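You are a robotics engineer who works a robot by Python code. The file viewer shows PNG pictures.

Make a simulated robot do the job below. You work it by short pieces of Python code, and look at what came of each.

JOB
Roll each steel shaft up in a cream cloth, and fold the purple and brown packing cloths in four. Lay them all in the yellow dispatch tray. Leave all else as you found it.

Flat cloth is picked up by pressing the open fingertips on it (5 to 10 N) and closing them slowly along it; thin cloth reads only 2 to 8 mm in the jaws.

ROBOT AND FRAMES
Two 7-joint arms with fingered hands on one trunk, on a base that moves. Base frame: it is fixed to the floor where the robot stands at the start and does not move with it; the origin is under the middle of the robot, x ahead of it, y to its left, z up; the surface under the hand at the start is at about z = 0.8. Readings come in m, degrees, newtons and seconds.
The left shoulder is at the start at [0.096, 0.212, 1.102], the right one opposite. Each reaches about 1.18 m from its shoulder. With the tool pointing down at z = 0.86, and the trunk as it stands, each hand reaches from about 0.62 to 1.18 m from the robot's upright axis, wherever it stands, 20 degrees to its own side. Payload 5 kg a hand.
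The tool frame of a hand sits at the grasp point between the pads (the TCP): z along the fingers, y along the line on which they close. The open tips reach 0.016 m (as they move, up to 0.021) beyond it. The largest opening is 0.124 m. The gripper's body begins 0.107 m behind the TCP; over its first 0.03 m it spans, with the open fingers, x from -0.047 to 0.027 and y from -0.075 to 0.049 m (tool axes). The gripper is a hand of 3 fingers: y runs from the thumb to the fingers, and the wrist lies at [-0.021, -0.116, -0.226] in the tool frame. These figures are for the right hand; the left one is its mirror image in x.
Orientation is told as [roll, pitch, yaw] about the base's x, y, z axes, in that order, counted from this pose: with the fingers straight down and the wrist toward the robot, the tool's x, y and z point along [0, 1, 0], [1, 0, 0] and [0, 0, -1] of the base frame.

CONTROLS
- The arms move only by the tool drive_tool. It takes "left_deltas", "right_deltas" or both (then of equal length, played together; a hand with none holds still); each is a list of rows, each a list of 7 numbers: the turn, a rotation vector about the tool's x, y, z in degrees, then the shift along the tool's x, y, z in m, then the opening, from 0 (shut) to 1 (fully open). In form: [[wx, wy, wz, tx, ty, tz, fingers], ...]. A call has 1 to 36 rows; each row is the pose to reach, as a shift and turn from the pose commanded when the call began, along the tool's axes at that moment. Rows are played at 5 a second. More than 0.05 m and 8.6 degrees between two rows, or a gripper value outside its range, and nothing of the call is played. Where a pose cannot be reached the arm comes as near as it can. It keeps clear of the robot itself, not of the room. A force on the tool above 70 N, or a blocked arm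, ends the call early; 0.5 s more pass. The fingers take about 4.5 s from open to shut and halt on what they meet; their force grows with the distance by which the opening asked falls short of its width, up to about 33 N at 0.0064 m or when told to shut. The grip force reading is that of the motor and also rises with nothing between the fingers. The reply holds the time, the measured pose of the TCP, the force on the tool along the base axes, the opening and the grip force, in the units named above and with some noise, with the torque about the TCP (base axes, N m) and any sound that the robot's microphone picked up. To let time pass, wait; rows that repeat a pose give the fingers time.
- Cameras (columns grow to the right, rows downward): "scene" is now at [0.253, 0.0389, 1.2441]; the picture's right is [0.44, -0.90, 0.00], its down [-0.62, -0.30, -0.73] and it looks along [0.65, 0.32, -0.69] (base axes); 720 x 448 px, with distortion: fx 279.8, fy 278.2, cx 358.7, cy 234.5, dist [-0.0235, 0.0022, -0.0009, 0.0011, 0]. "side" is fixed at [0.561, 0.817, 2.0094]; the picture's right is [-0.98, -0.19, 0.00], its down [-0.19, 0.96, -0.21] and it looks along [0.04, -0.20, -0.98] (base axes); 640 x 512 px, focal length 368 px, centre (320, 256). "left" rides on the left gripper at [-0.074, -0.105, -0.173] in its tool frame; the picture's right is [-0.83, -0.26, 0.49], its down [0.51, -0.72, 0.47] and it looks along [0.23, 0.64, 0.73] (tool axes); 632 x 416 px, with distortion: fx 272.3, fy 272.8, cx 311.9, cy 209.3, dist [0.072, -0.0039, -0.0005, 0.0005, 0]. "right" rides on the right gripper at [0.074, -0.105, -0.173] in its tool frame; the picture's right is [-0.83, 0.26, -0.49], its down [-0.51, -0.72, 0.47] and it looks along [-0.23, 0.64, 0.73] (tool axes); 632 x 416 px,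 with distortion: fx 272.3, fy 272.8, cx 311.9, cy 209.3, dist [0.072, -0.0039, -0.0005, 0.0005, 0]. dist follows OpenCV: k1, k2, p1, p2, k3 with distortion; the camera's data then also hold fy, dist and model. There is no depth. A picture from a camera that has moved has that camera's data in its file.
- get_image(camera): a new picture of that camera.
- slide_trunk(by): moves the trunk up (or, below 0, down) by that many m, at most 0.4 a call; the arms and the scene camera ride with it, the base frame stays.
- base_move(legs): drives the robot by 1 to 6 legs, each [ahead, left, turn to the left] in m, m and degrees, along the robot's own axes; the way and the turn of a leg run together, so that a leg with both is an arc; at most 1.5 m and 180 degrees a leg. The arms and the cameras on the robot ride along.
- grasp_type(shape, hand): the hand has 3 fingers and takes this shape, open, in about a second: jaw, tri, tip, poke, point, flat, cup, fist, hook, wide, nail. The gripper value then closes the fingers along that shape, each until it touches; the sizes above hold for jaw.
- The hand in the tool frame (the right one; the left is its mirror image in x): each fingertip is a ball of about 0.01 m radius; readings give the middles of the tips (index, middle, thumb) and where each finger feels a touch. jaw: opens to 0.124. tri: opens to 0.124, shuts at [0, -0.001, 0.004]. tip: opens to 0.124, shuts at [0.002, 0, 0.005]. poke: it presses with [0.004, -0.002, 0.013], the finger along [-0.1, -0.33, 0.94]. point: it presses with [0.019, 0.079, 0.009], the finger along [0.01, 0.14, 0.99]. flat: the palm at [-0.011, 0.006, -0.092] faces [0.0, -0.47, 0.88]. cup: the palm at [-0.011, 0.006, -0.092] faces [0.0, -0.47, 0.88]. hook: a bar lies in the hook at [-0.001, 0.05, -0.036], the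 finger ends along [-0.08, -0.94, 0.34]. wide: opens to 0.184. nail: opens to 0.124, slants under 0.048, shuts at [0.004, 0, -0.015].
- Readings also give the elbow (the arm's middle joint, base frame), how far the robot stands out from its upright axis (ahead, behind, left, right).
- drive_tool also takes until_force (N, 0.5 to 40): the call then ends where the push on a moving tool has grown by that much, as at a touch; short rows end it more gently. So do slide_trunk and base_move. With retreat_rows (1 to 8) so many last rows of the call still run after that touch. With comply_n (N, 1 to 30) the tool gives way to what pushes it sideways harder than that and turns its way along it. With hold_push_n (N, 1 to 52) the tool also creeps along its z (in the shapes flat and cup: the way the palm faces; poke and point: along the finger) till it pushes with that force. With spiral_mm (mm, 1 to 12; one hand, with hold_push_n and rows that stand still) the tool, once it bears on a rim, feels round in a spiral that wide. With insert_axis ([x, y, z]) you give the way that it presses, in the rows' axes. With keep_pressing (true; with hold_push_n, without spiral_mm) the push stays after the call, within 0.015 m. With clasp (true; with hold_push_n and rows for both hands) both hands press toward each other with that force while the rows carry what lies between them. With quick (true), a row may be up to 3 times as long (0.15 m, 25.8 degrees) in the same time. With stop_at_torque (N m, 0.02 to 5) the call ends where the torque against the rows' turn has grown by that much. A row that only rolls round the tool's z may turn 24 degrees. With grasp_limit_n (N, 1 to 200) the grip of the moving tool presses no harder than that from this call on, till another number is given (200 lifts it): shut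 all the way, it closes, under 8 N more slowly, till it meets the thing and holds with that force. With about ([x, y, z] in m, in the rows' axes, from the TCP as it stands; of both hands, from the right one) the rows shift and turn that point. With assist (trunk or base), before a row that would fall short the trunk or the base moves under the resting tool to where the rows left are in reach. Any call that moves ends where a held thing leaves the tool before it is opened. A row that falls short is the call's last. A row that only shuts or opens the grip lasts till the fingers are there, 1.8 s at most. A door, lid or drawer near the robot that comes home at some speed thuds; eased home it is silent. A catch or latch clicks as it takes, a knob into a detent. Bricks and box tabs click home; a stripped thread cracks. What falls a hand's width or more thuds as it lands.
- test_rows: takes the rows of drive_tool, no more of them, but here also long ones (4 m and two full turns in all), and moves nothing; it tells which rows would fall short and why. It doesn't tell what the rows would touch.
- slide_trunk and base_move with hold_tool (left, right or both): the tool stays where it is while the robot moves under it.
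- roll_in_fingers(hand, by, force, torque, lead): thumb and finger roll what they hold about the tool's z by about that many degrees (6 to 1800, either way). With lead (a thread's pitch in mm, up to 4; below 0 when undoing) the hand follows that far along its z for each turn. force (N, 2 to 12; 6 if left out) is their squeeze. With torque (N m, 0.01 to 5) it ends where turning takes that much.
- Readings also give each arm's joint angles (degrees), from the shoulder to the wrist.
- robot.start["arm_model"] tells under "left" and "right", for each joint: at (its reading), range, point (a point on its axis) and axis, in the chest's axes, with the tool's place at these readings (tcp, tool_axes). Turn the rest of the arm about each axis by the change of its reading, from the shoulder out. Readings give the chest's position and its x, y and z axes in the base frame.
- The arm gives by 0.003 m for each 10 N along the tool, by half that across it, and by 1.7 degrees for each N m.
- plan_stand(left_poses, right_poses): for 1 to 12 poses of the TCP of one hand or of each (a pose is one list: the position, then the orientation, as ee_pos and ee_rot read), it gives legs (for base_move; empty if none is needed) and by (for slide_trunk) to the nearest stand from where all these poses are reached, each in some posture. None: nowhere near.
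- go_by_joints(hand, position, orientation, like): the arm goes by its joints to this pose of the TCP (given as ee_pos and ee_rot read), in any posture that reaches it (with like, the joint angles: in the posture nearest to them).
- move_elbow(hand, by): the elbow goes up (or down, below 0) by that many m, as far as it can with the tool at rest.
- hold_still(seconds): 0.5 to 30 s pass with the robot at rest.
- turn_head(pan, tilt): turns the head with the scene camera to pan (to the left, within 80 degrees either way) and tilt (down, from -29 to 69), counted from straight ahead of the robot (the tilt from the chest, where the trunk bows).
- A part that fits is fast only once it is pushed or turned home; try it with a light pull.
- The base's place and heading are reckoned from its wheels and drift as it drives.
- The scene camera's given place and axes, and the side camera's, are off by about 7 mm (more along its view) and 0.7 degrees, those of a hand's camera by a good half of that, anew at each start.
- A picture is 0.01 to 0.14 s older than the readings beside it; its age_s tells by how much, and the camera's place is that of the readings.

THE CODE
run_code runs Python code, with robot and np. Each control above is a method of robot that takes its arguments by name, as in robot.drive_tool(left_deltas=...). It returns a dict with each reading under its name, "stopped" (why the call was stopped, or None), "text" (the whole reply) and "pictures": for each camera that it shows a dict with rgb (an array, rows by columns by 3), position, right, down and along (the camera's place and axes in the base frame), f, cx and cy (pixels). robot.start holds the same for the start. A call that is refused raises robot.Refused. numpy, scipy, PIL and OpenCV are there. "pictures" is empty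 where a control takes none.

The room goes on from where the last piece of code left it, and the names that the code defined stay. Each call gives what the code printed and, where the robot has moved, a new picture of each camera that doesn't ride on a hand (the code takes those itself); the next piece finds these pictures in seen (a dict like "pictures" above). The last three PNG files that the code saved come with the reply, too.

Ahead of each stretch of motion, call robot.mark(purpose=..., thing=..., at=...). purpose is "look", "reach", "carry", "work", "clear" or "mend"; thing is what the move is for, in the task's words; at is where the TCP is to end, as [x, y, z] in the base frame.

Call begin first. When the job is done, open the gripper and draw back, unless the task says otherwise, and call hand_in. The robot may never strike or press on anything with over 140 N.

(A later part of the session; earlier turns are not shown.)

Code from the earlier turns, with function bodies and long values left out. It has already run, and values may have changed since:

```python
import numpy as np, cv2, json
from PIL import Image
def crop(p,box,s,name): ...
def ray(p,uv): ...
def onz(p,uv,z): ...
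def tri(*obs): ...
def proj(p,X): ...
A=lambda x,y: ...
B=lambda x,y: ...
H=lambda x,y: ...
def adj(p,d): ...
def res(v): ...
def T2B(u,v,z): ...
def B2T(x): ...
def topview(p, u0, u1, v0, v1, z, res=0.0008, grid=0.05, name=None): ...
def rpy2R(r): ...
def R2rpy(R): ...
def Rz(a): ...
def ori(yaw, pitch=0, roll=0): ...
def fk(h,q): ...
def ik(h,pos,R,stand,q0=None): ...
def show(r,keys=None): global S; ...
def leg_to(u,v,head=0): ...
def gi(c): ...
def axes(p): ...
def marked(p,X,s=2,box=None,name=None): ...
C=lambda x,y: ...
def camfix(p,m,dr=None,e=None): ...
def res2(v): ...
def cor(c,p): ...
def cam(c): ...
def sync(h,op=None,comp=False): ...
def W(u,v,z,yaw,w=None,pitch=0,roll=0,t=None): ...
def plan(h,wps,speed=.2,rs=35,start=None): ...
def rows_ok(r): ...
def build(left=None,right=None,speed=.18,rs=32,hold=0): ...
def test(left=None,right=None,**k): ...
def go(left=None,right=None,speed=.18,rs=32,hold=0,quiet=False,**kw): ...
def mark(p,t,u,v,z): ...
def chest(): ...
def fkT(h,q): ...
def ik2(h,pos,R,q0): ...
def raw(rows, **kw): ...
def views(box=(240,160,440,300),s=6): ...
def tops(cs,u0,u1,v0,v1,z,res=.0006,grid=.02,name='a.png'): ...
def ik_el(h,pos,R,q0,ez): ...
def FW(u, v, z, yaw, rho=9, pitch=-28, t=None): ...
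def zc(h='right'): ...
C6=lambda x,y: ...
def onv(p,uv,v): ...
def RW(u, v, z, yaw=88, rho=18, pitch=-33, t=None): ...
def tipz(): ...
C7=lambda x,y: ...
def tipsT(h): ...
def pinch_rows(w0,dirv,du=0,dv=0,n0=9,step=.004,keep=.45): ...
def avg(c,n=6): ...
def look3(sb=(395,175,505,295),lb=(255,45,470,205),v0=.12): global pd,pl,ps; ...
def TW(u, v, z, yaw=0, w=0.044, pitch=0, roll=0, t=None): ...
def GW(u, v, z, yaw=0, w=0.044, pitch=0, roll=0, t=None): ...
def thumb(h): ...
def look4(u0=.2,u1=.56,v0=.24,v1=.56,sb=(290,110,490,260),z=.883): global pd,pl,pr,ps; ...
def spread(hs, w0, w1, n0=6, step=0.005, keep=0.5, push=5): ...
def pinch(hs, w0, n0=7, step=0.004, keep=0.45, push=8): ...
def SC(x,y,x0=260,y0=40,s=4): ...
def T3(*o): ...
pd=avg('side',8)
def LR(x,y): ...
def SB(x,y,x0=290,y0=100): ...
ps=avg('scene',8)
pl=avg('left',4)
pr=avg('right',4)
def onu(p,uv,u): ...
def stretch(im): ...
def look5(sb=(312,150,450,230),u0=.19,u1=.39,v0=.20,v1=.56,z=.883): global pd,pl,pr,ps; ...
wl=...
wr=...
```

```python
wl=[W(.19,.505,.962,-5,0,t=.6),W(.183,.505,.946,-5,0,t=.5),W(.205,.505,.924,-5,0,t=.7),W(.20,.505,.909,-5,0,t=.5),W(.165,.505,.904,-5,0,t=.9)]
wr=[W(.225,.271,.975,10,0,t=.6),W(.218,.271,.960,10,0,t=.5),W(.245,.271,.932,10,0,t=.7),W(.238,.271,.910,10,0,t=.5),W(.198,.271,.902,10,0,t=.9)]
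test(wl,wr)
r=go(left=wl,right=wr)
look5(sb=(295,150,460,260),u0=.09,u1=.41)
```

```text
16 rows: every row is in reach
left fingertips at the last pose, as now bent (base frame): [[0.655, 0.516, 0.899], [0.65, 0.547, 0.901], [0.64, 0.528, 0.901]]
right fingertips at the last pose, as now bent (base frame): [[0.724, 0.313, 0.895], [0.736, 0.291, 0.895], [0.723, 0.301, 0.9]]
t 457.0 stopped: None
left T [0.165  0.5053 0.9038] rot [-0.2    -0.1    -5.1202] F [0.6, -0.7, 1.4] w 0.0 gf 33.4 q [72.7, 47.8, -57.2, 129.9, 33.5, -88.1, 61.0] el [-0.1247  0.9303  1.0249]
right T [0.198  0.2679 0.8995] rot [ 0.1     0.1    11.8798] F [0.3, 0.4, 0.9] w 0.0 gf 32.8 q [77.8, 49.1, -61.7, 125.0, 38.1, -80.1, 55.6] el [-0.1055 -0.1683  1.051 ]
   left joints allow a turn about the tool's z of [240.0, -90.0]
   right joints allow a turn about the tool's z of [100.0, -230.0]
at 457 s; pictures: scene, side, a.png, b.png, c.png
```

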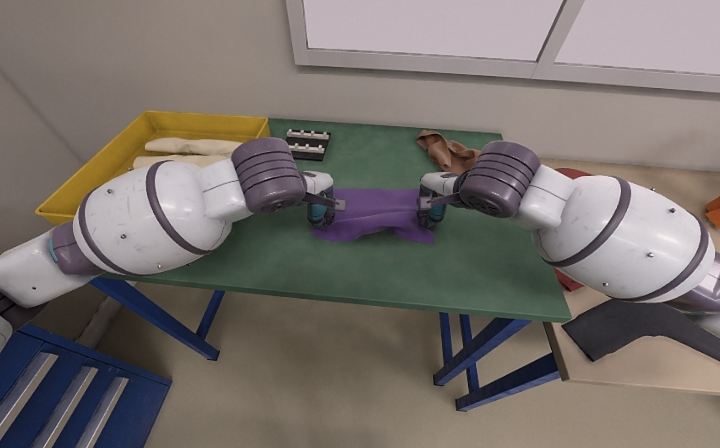

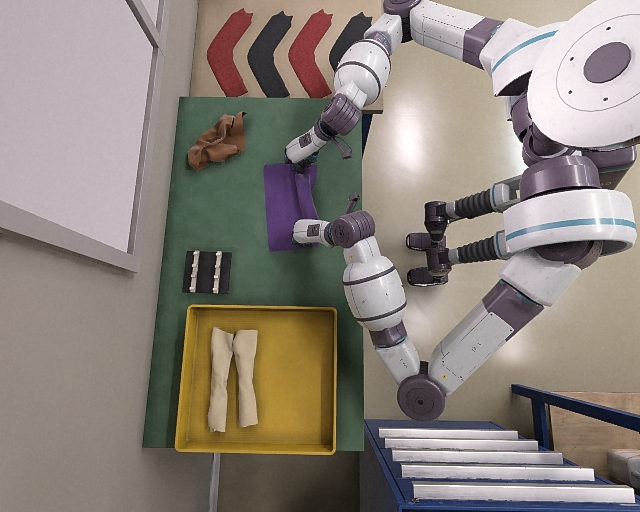

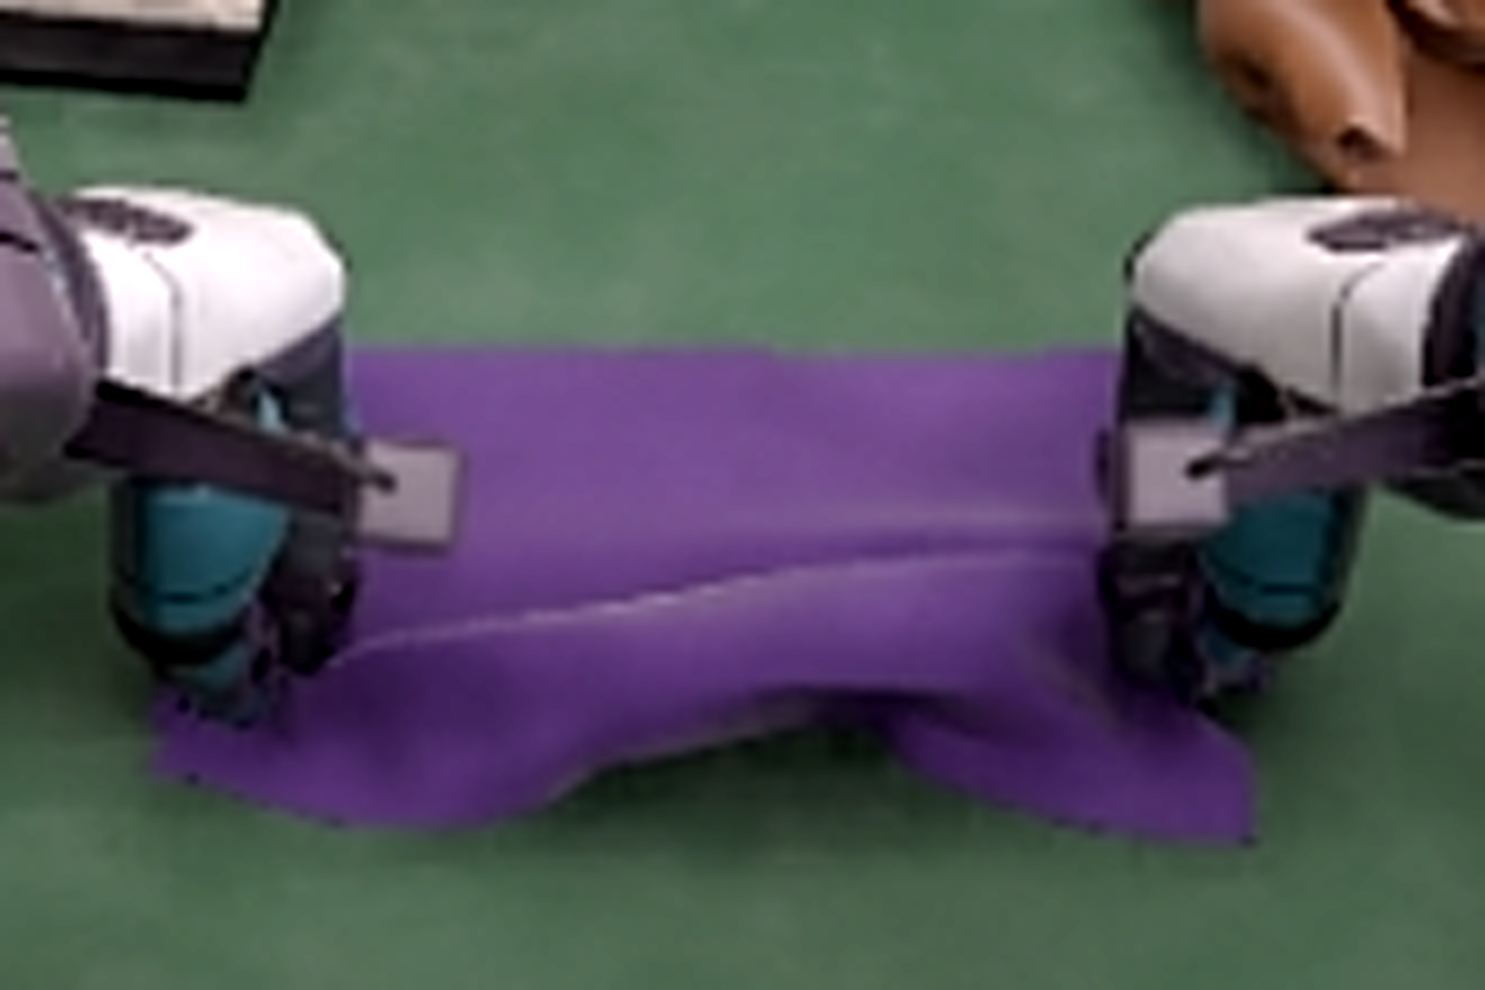

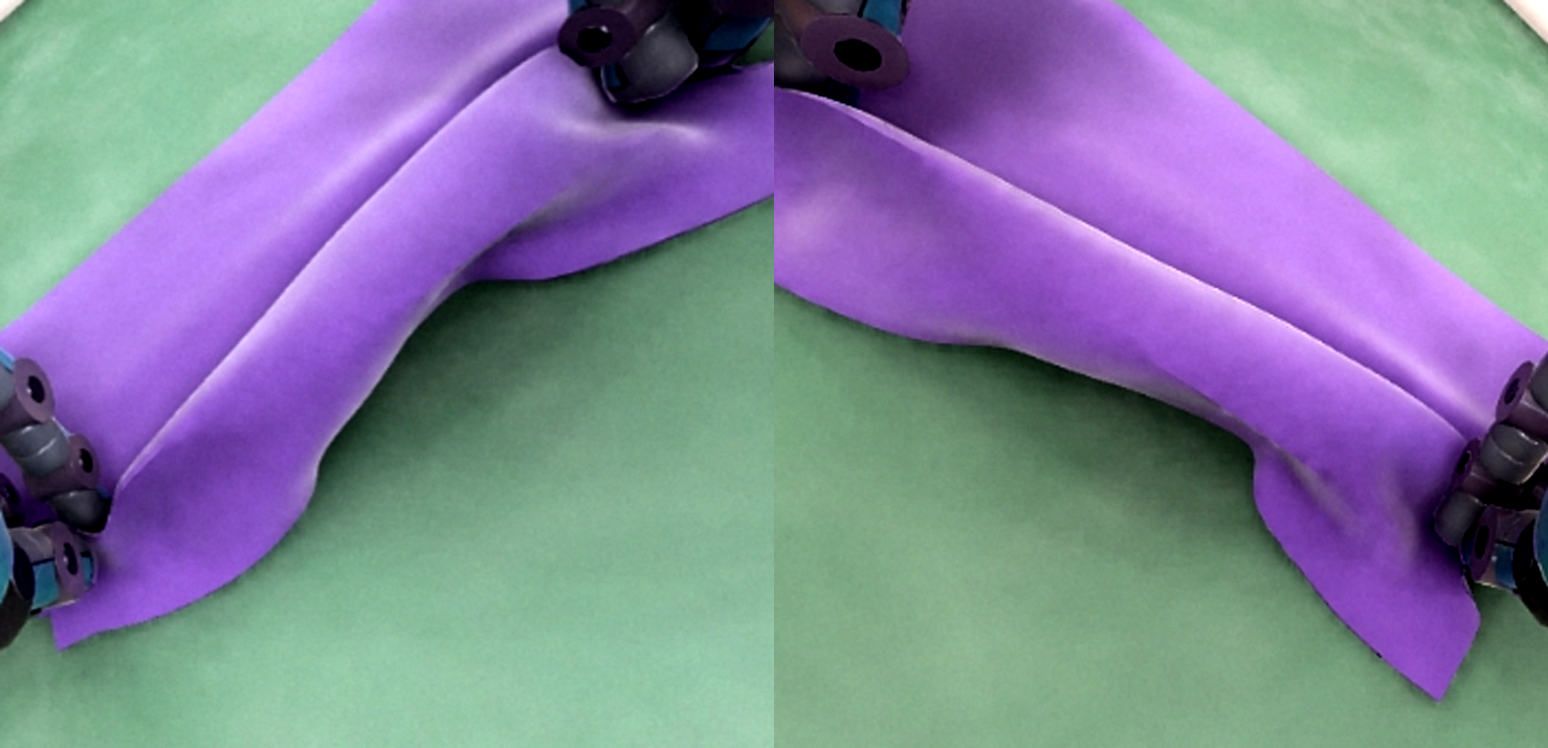

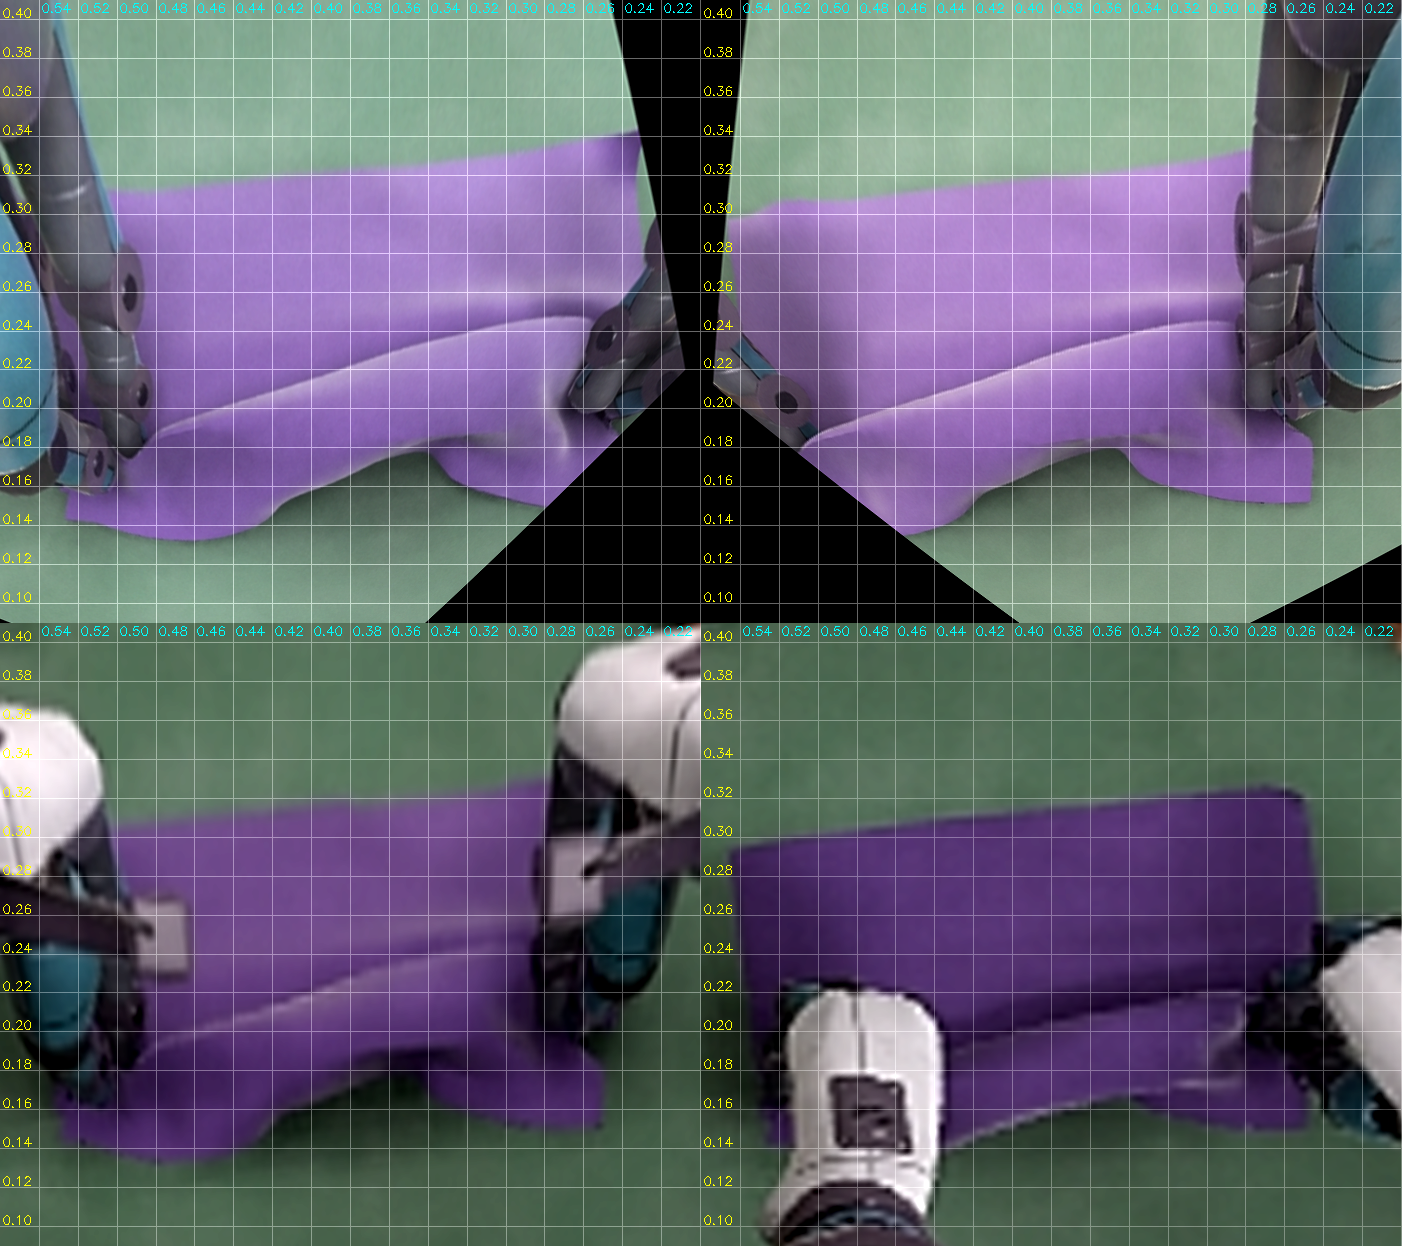

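```python
wl=[W(.16,.505,.922,-5,0,pitch=6,t=.7),W(.12,.505,.922,-6,0,pitch=12,t=.9),W(.085,.505,.914,-7,0,pitch=13,t=.9)]
wr=[W(.193,.271,.924,10,0,pitch=6,t=.7),W(.15,.271,.924,10,0,pitch=12,t=.9),W(.112,.271,.914,10,0,pitch=13,t=.9)]
test(wl,wr)
r=go(left=wl,right=wr)
look5(sb=(280,170,460,290),u0=.02,u1=.36)
```

```text
13 rows: every row is in reach
left fingertips at the last pose, as now bent (base frame): [[0.575, 0.502, 0.908], [0.571, 0.532, 0.91], [0.562, 0.514, 0.913]]
right fingertips at the last pose, as now bent (base frame): [[0.638, 0.295, 0.905], [0.65, 0.273, 0.905], [0.639, 0.283, 0.911]]
t 460.3 stopped: None
left T [0.0855 0.5053 0.9131] rot [-0.1    13.     -7.1202] F [0.8, -0.2, -0.7] w 0.0 gf 32.9 q [73.9, 48.1, -55.8, 134.3, 47.8, -97.7, 62.0] el [-0.1211  0.9328  1.032 ]
right T [0.1122 0.2654 0.9117] rot [ 0.2    13.1    11.6798] F [0.3, 0.6, 0.2] w 0.0 gf 32.8 q [79.5, 49.6, -61.0, 130.6, 50.9, -91.8, 58.6] el [-0.1019 -0.1718  1.061 ]
   left joints allow a turn about the tool's z of [240.0, -90.0]
   right joints allow a turn about the tool's z of [100.0, -230.0]
!! off right [ 0.0011 -0.0055 -0.0023] 1.6492481564194033
at 460 s; pictures: scene, side, a.png, b.png, c.png
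```

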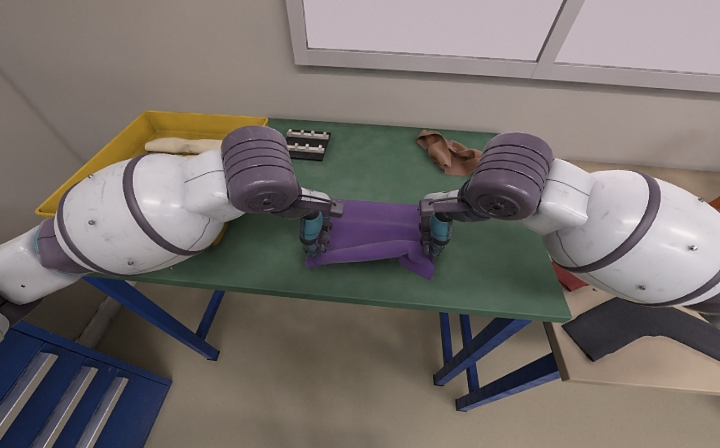

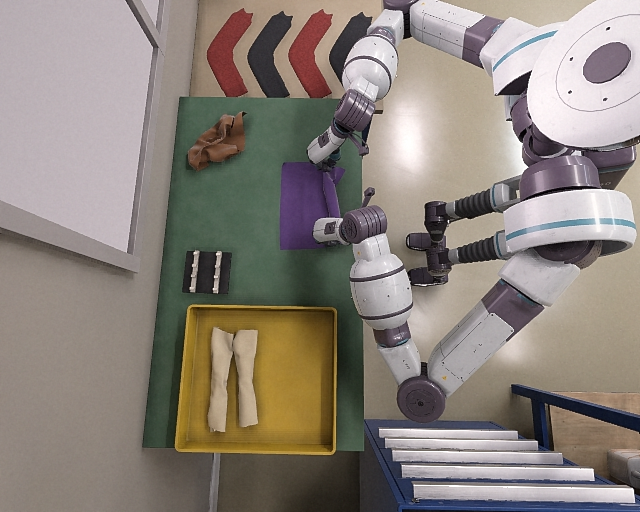

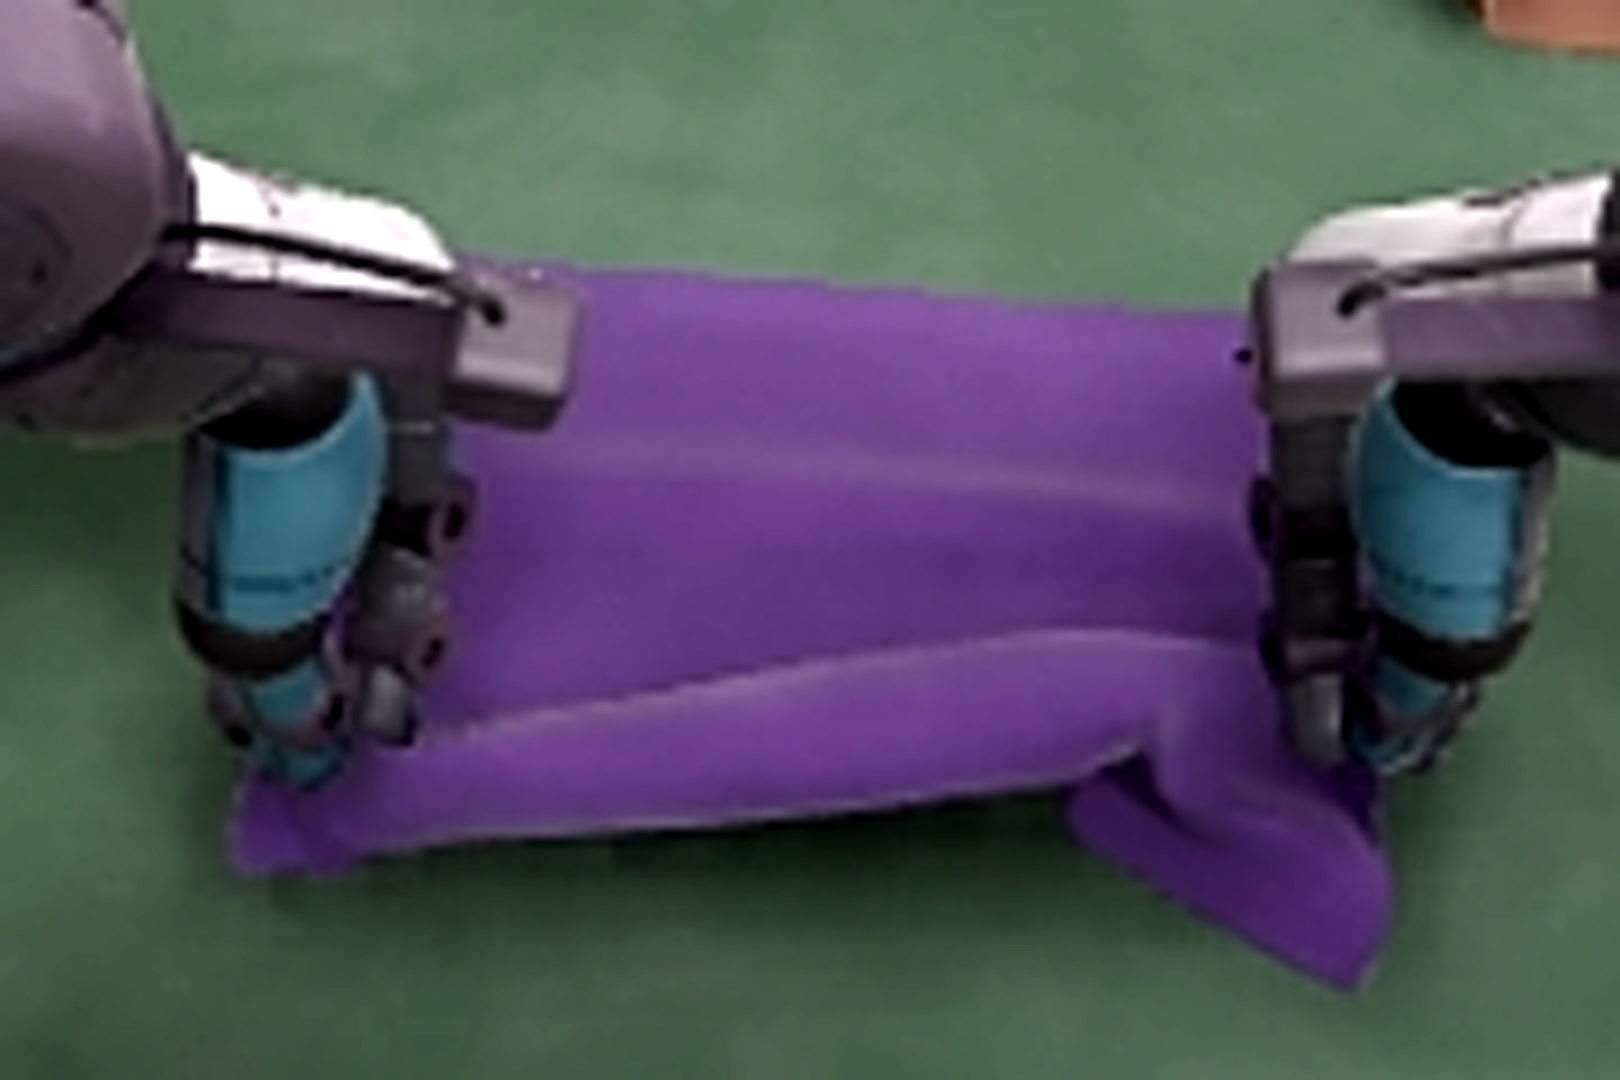

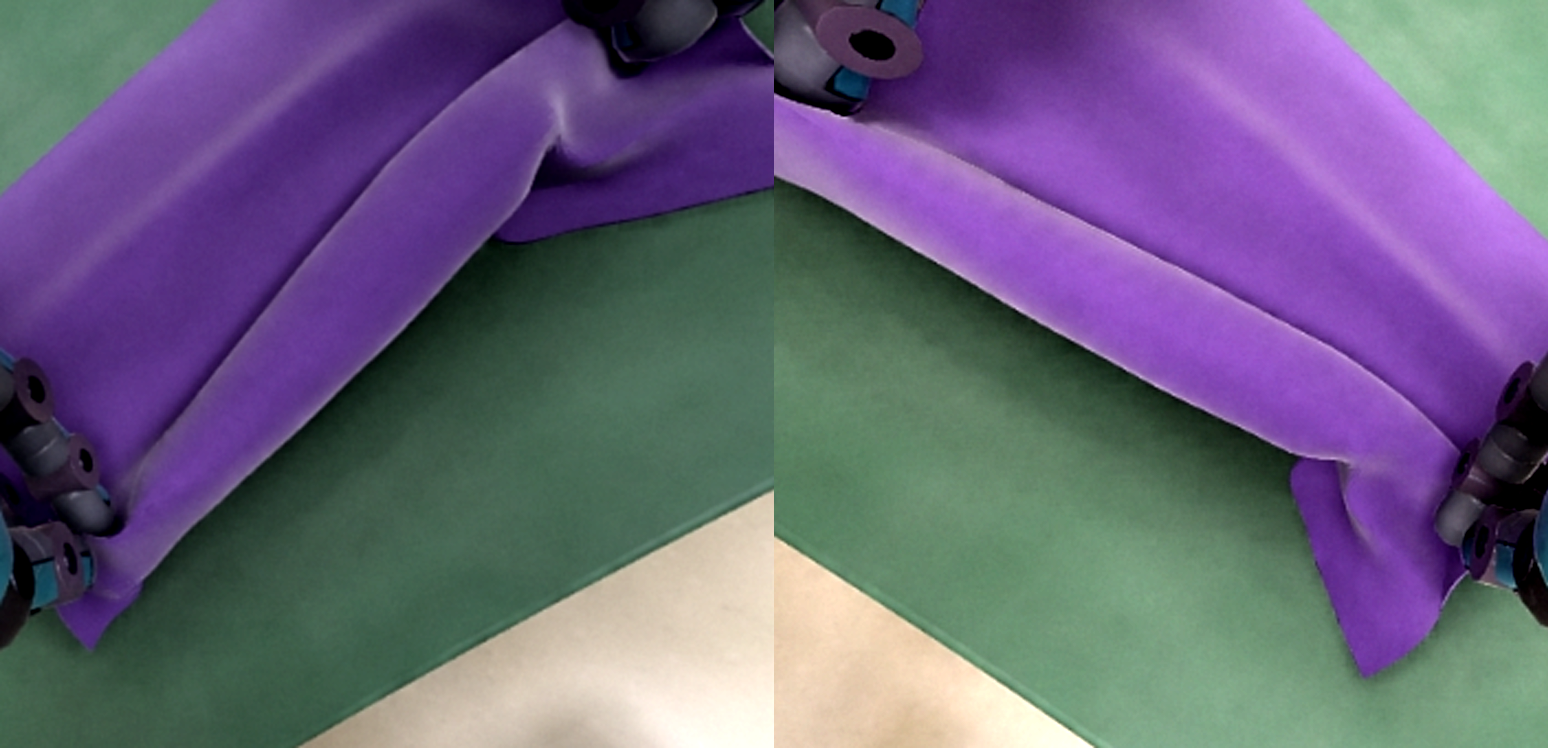

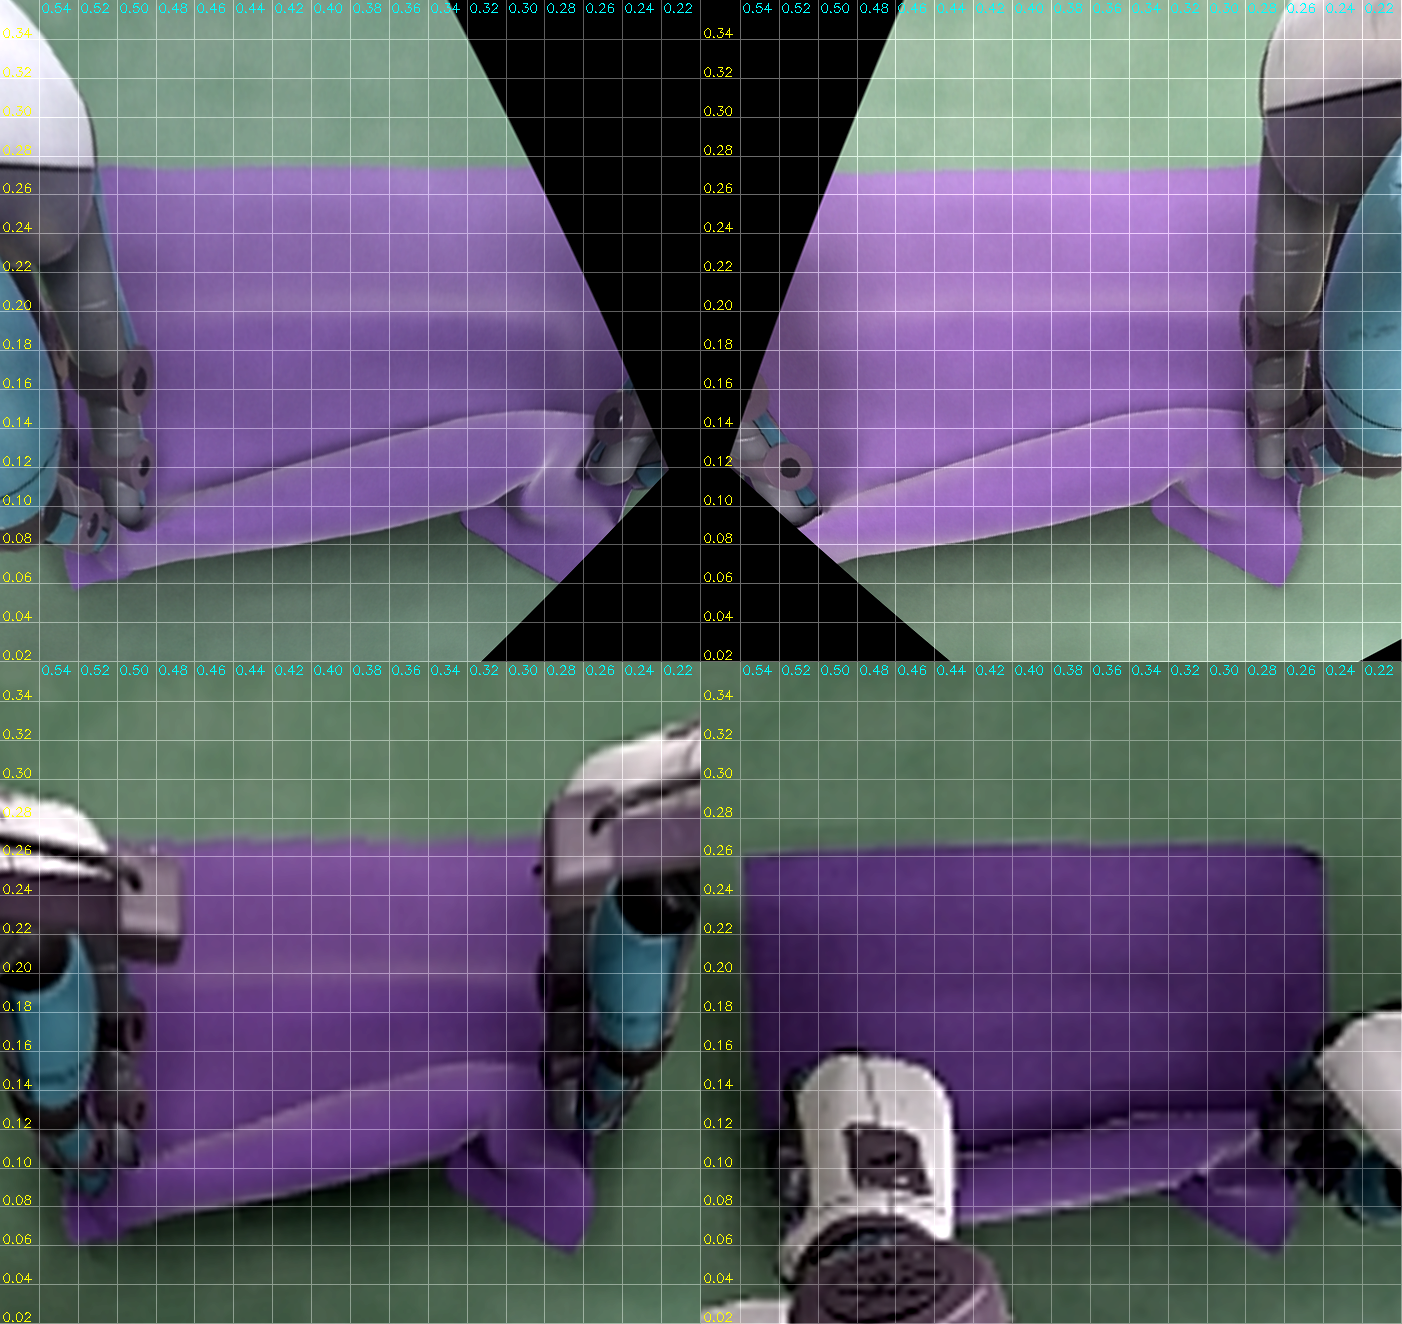

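```python
mark('reach','purple packing cloth',0.142,0.503,0.90)
wl=[W(.078,.505,.912,-7,.018,pitch=13,t=.8),W(.080,.505,.932,-7,.028,pitch=10,t=.6),W(.125,.504,.94,-4,.024,pitch=4,t=.7),GW(.176,.503,.918,0,.022,pitch=0,t=.7)]
wr=[W(.103,.268,.912,10,.018,pitch=13,t=.8),W(.102,.268,.940,10,.028,pitch=10,t=.6),W(.135,.271,.948,5,.024,pitch=4,t=.7),GW(.176,.273,.922,0,.022,pitch=0,t=.7)]
r=go(left=wl,right=wr)
print(tipsT('left'),tipsT('right'))
look5(sb=(280,170,460,290),u0=.02,u1=.32)
```

```text
t 463.5 stopped: None
left T [0.1558 0.5027 0.9224] rot [ 0.     -0.1     0.0798] F [0.4, -0.4, 0.0] w 0.0232 gf 0.1 q [74.0, 46.3, -56.9, 132.0, 32.9, -94.7, 66.3] el [-0.1133  0.9213  1.0248]
right T [0.1545 0.2747 0.9268] rot [0.2    0.     1.7798] F [0.1, 1.0, 0.0] w 0.0229 gf 0.0 q [79.3, 48.0, -62.5, 132.4, 35.2, -92.5, 69.2] el [-0.0952 -0.1609  1.0532]
   left joints allow a turn about the tool's z of [250.0, -90.0]
   right joints allow a turn about the tool's z of [90.0, -250.0]
[[0.1769 0.495  0.9177]
 [0.1759 0.5181 0.9179]
 [0.134  0.5025 0.9183]] [[0.1744 0.2833 0.9219]
 [0.1743 0.2605 0.9212]
 [0.1337 0.2743 0.9234]]
at 464 s; pictures: scene, side, a.png, b.png, c.png
```

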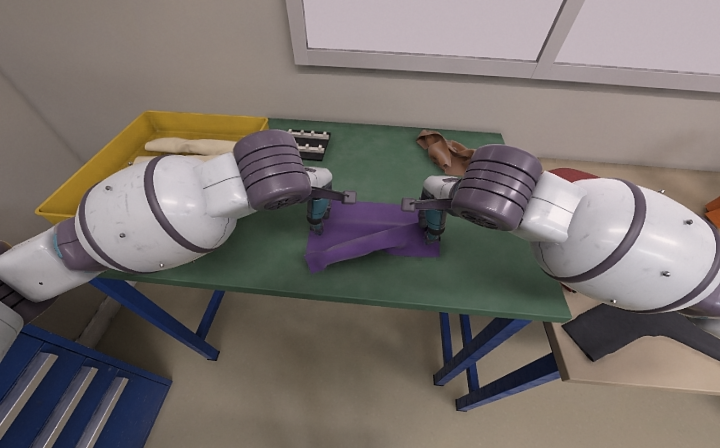

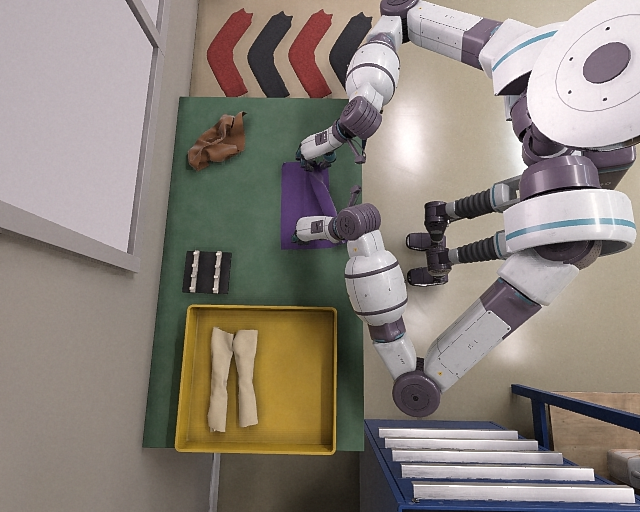

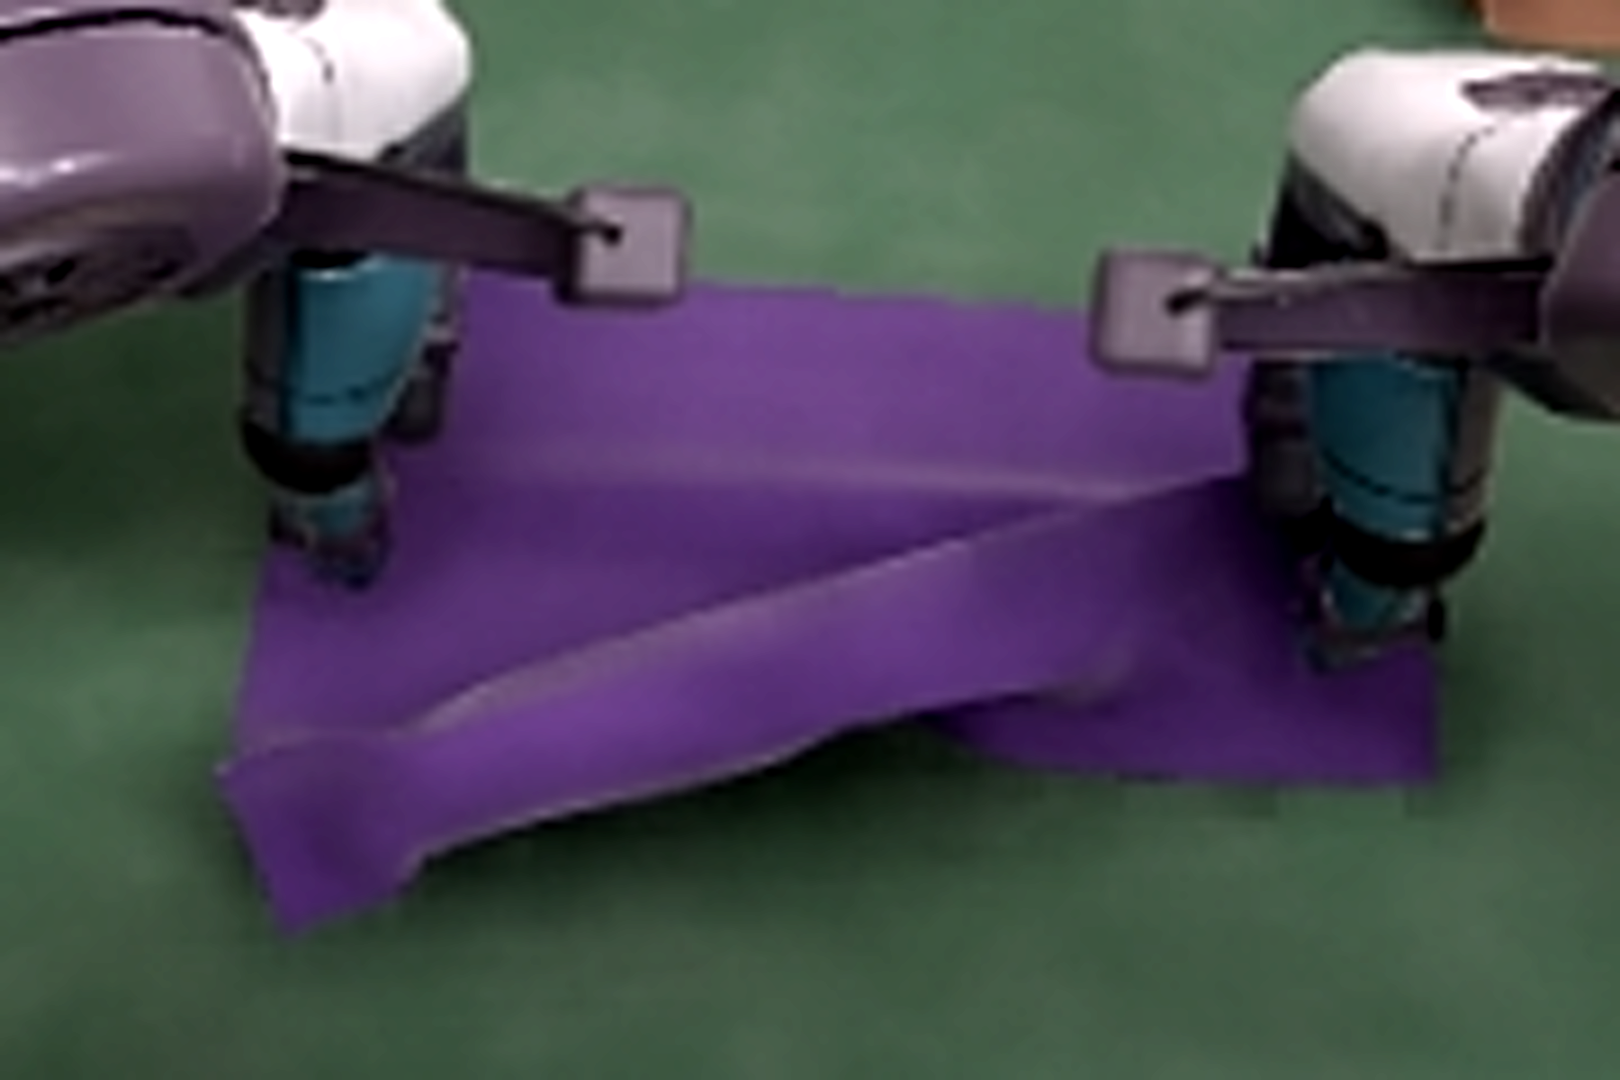

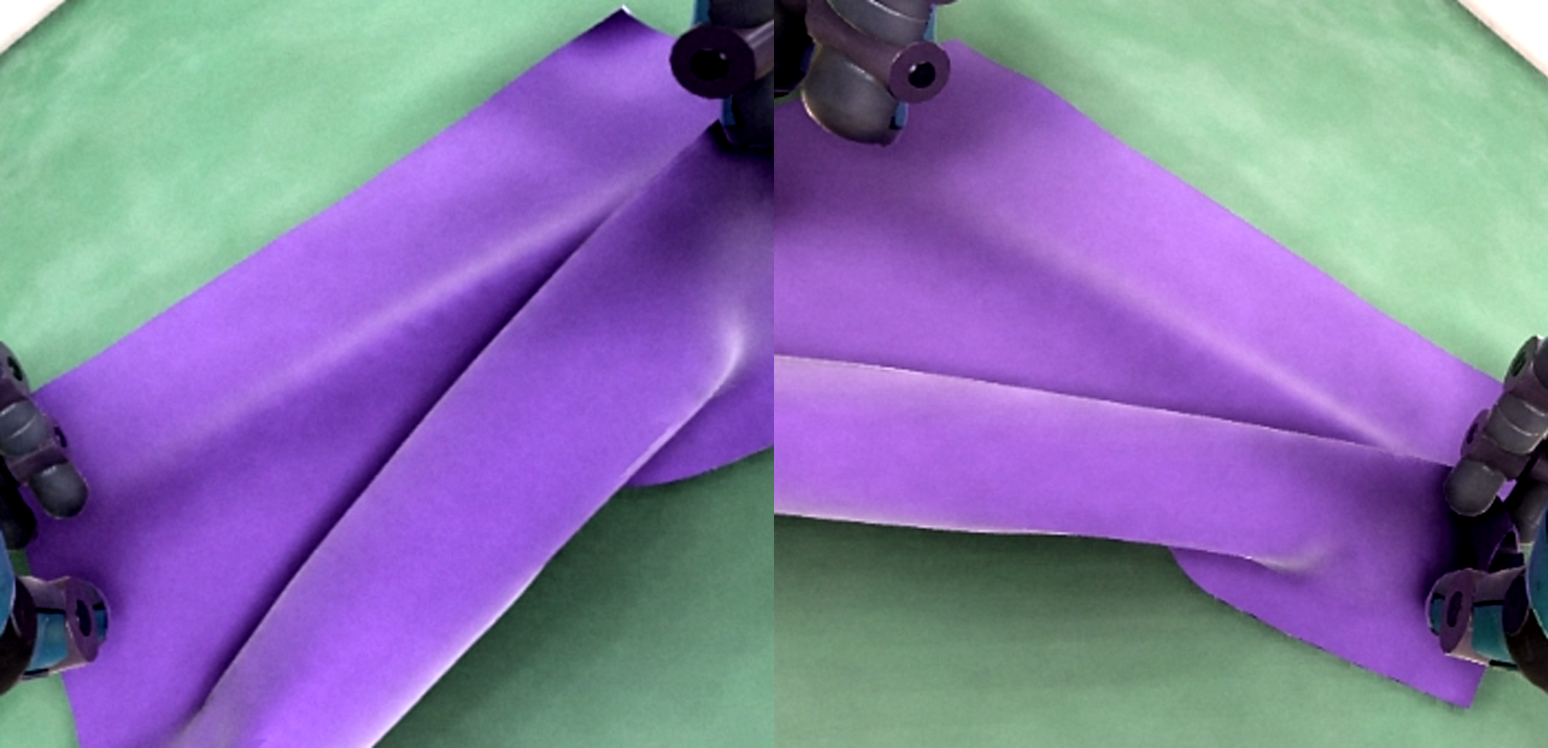

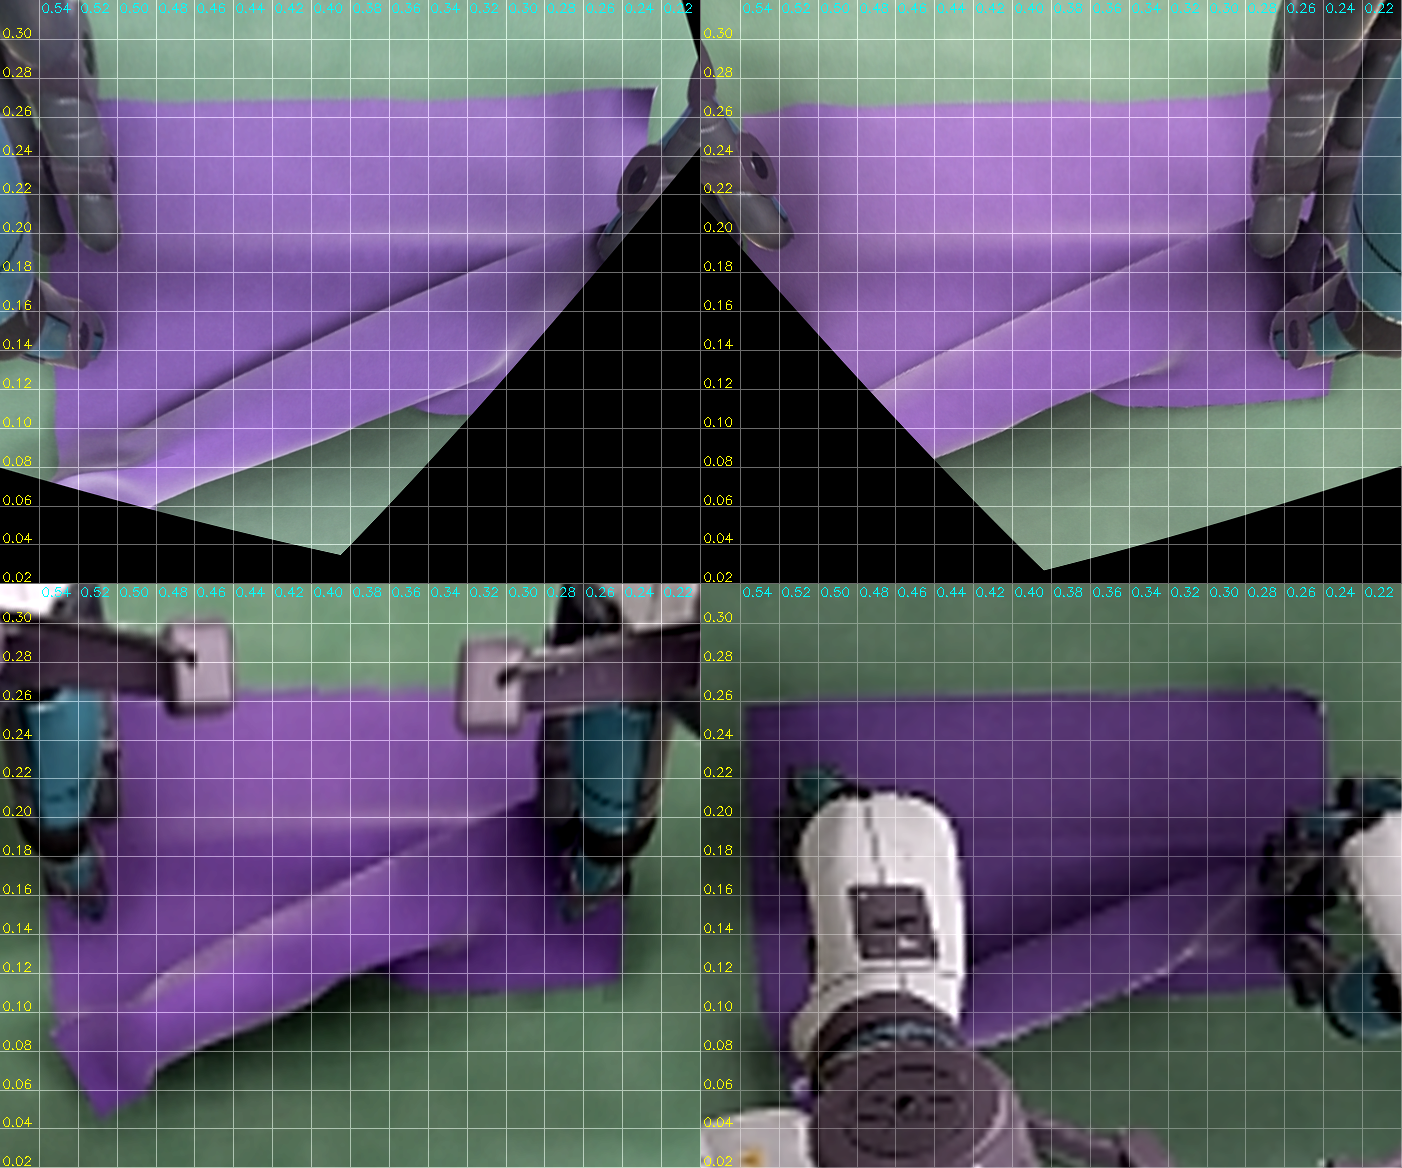

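```python
import inspect
print(tipsT('left'), tipsT('right'))
```

```text
[[0.1769 0.495  0.9177]
 [0.1759 0.5181 0.9179]
 [0.134  0.5025 0.9183]] [[0.1744 0.2833 0.9219]
 [0.1743 0.2605 0.9212]
 [0.1337 0.2743 0.9234]]
at 464 s; pictures: none, as the robot has not moved
```

```python
look5((300,170,520,330),0.0,.33,.18,.58)
```

```text
at 464 s; pictures: a.png, b.png, c.png
```

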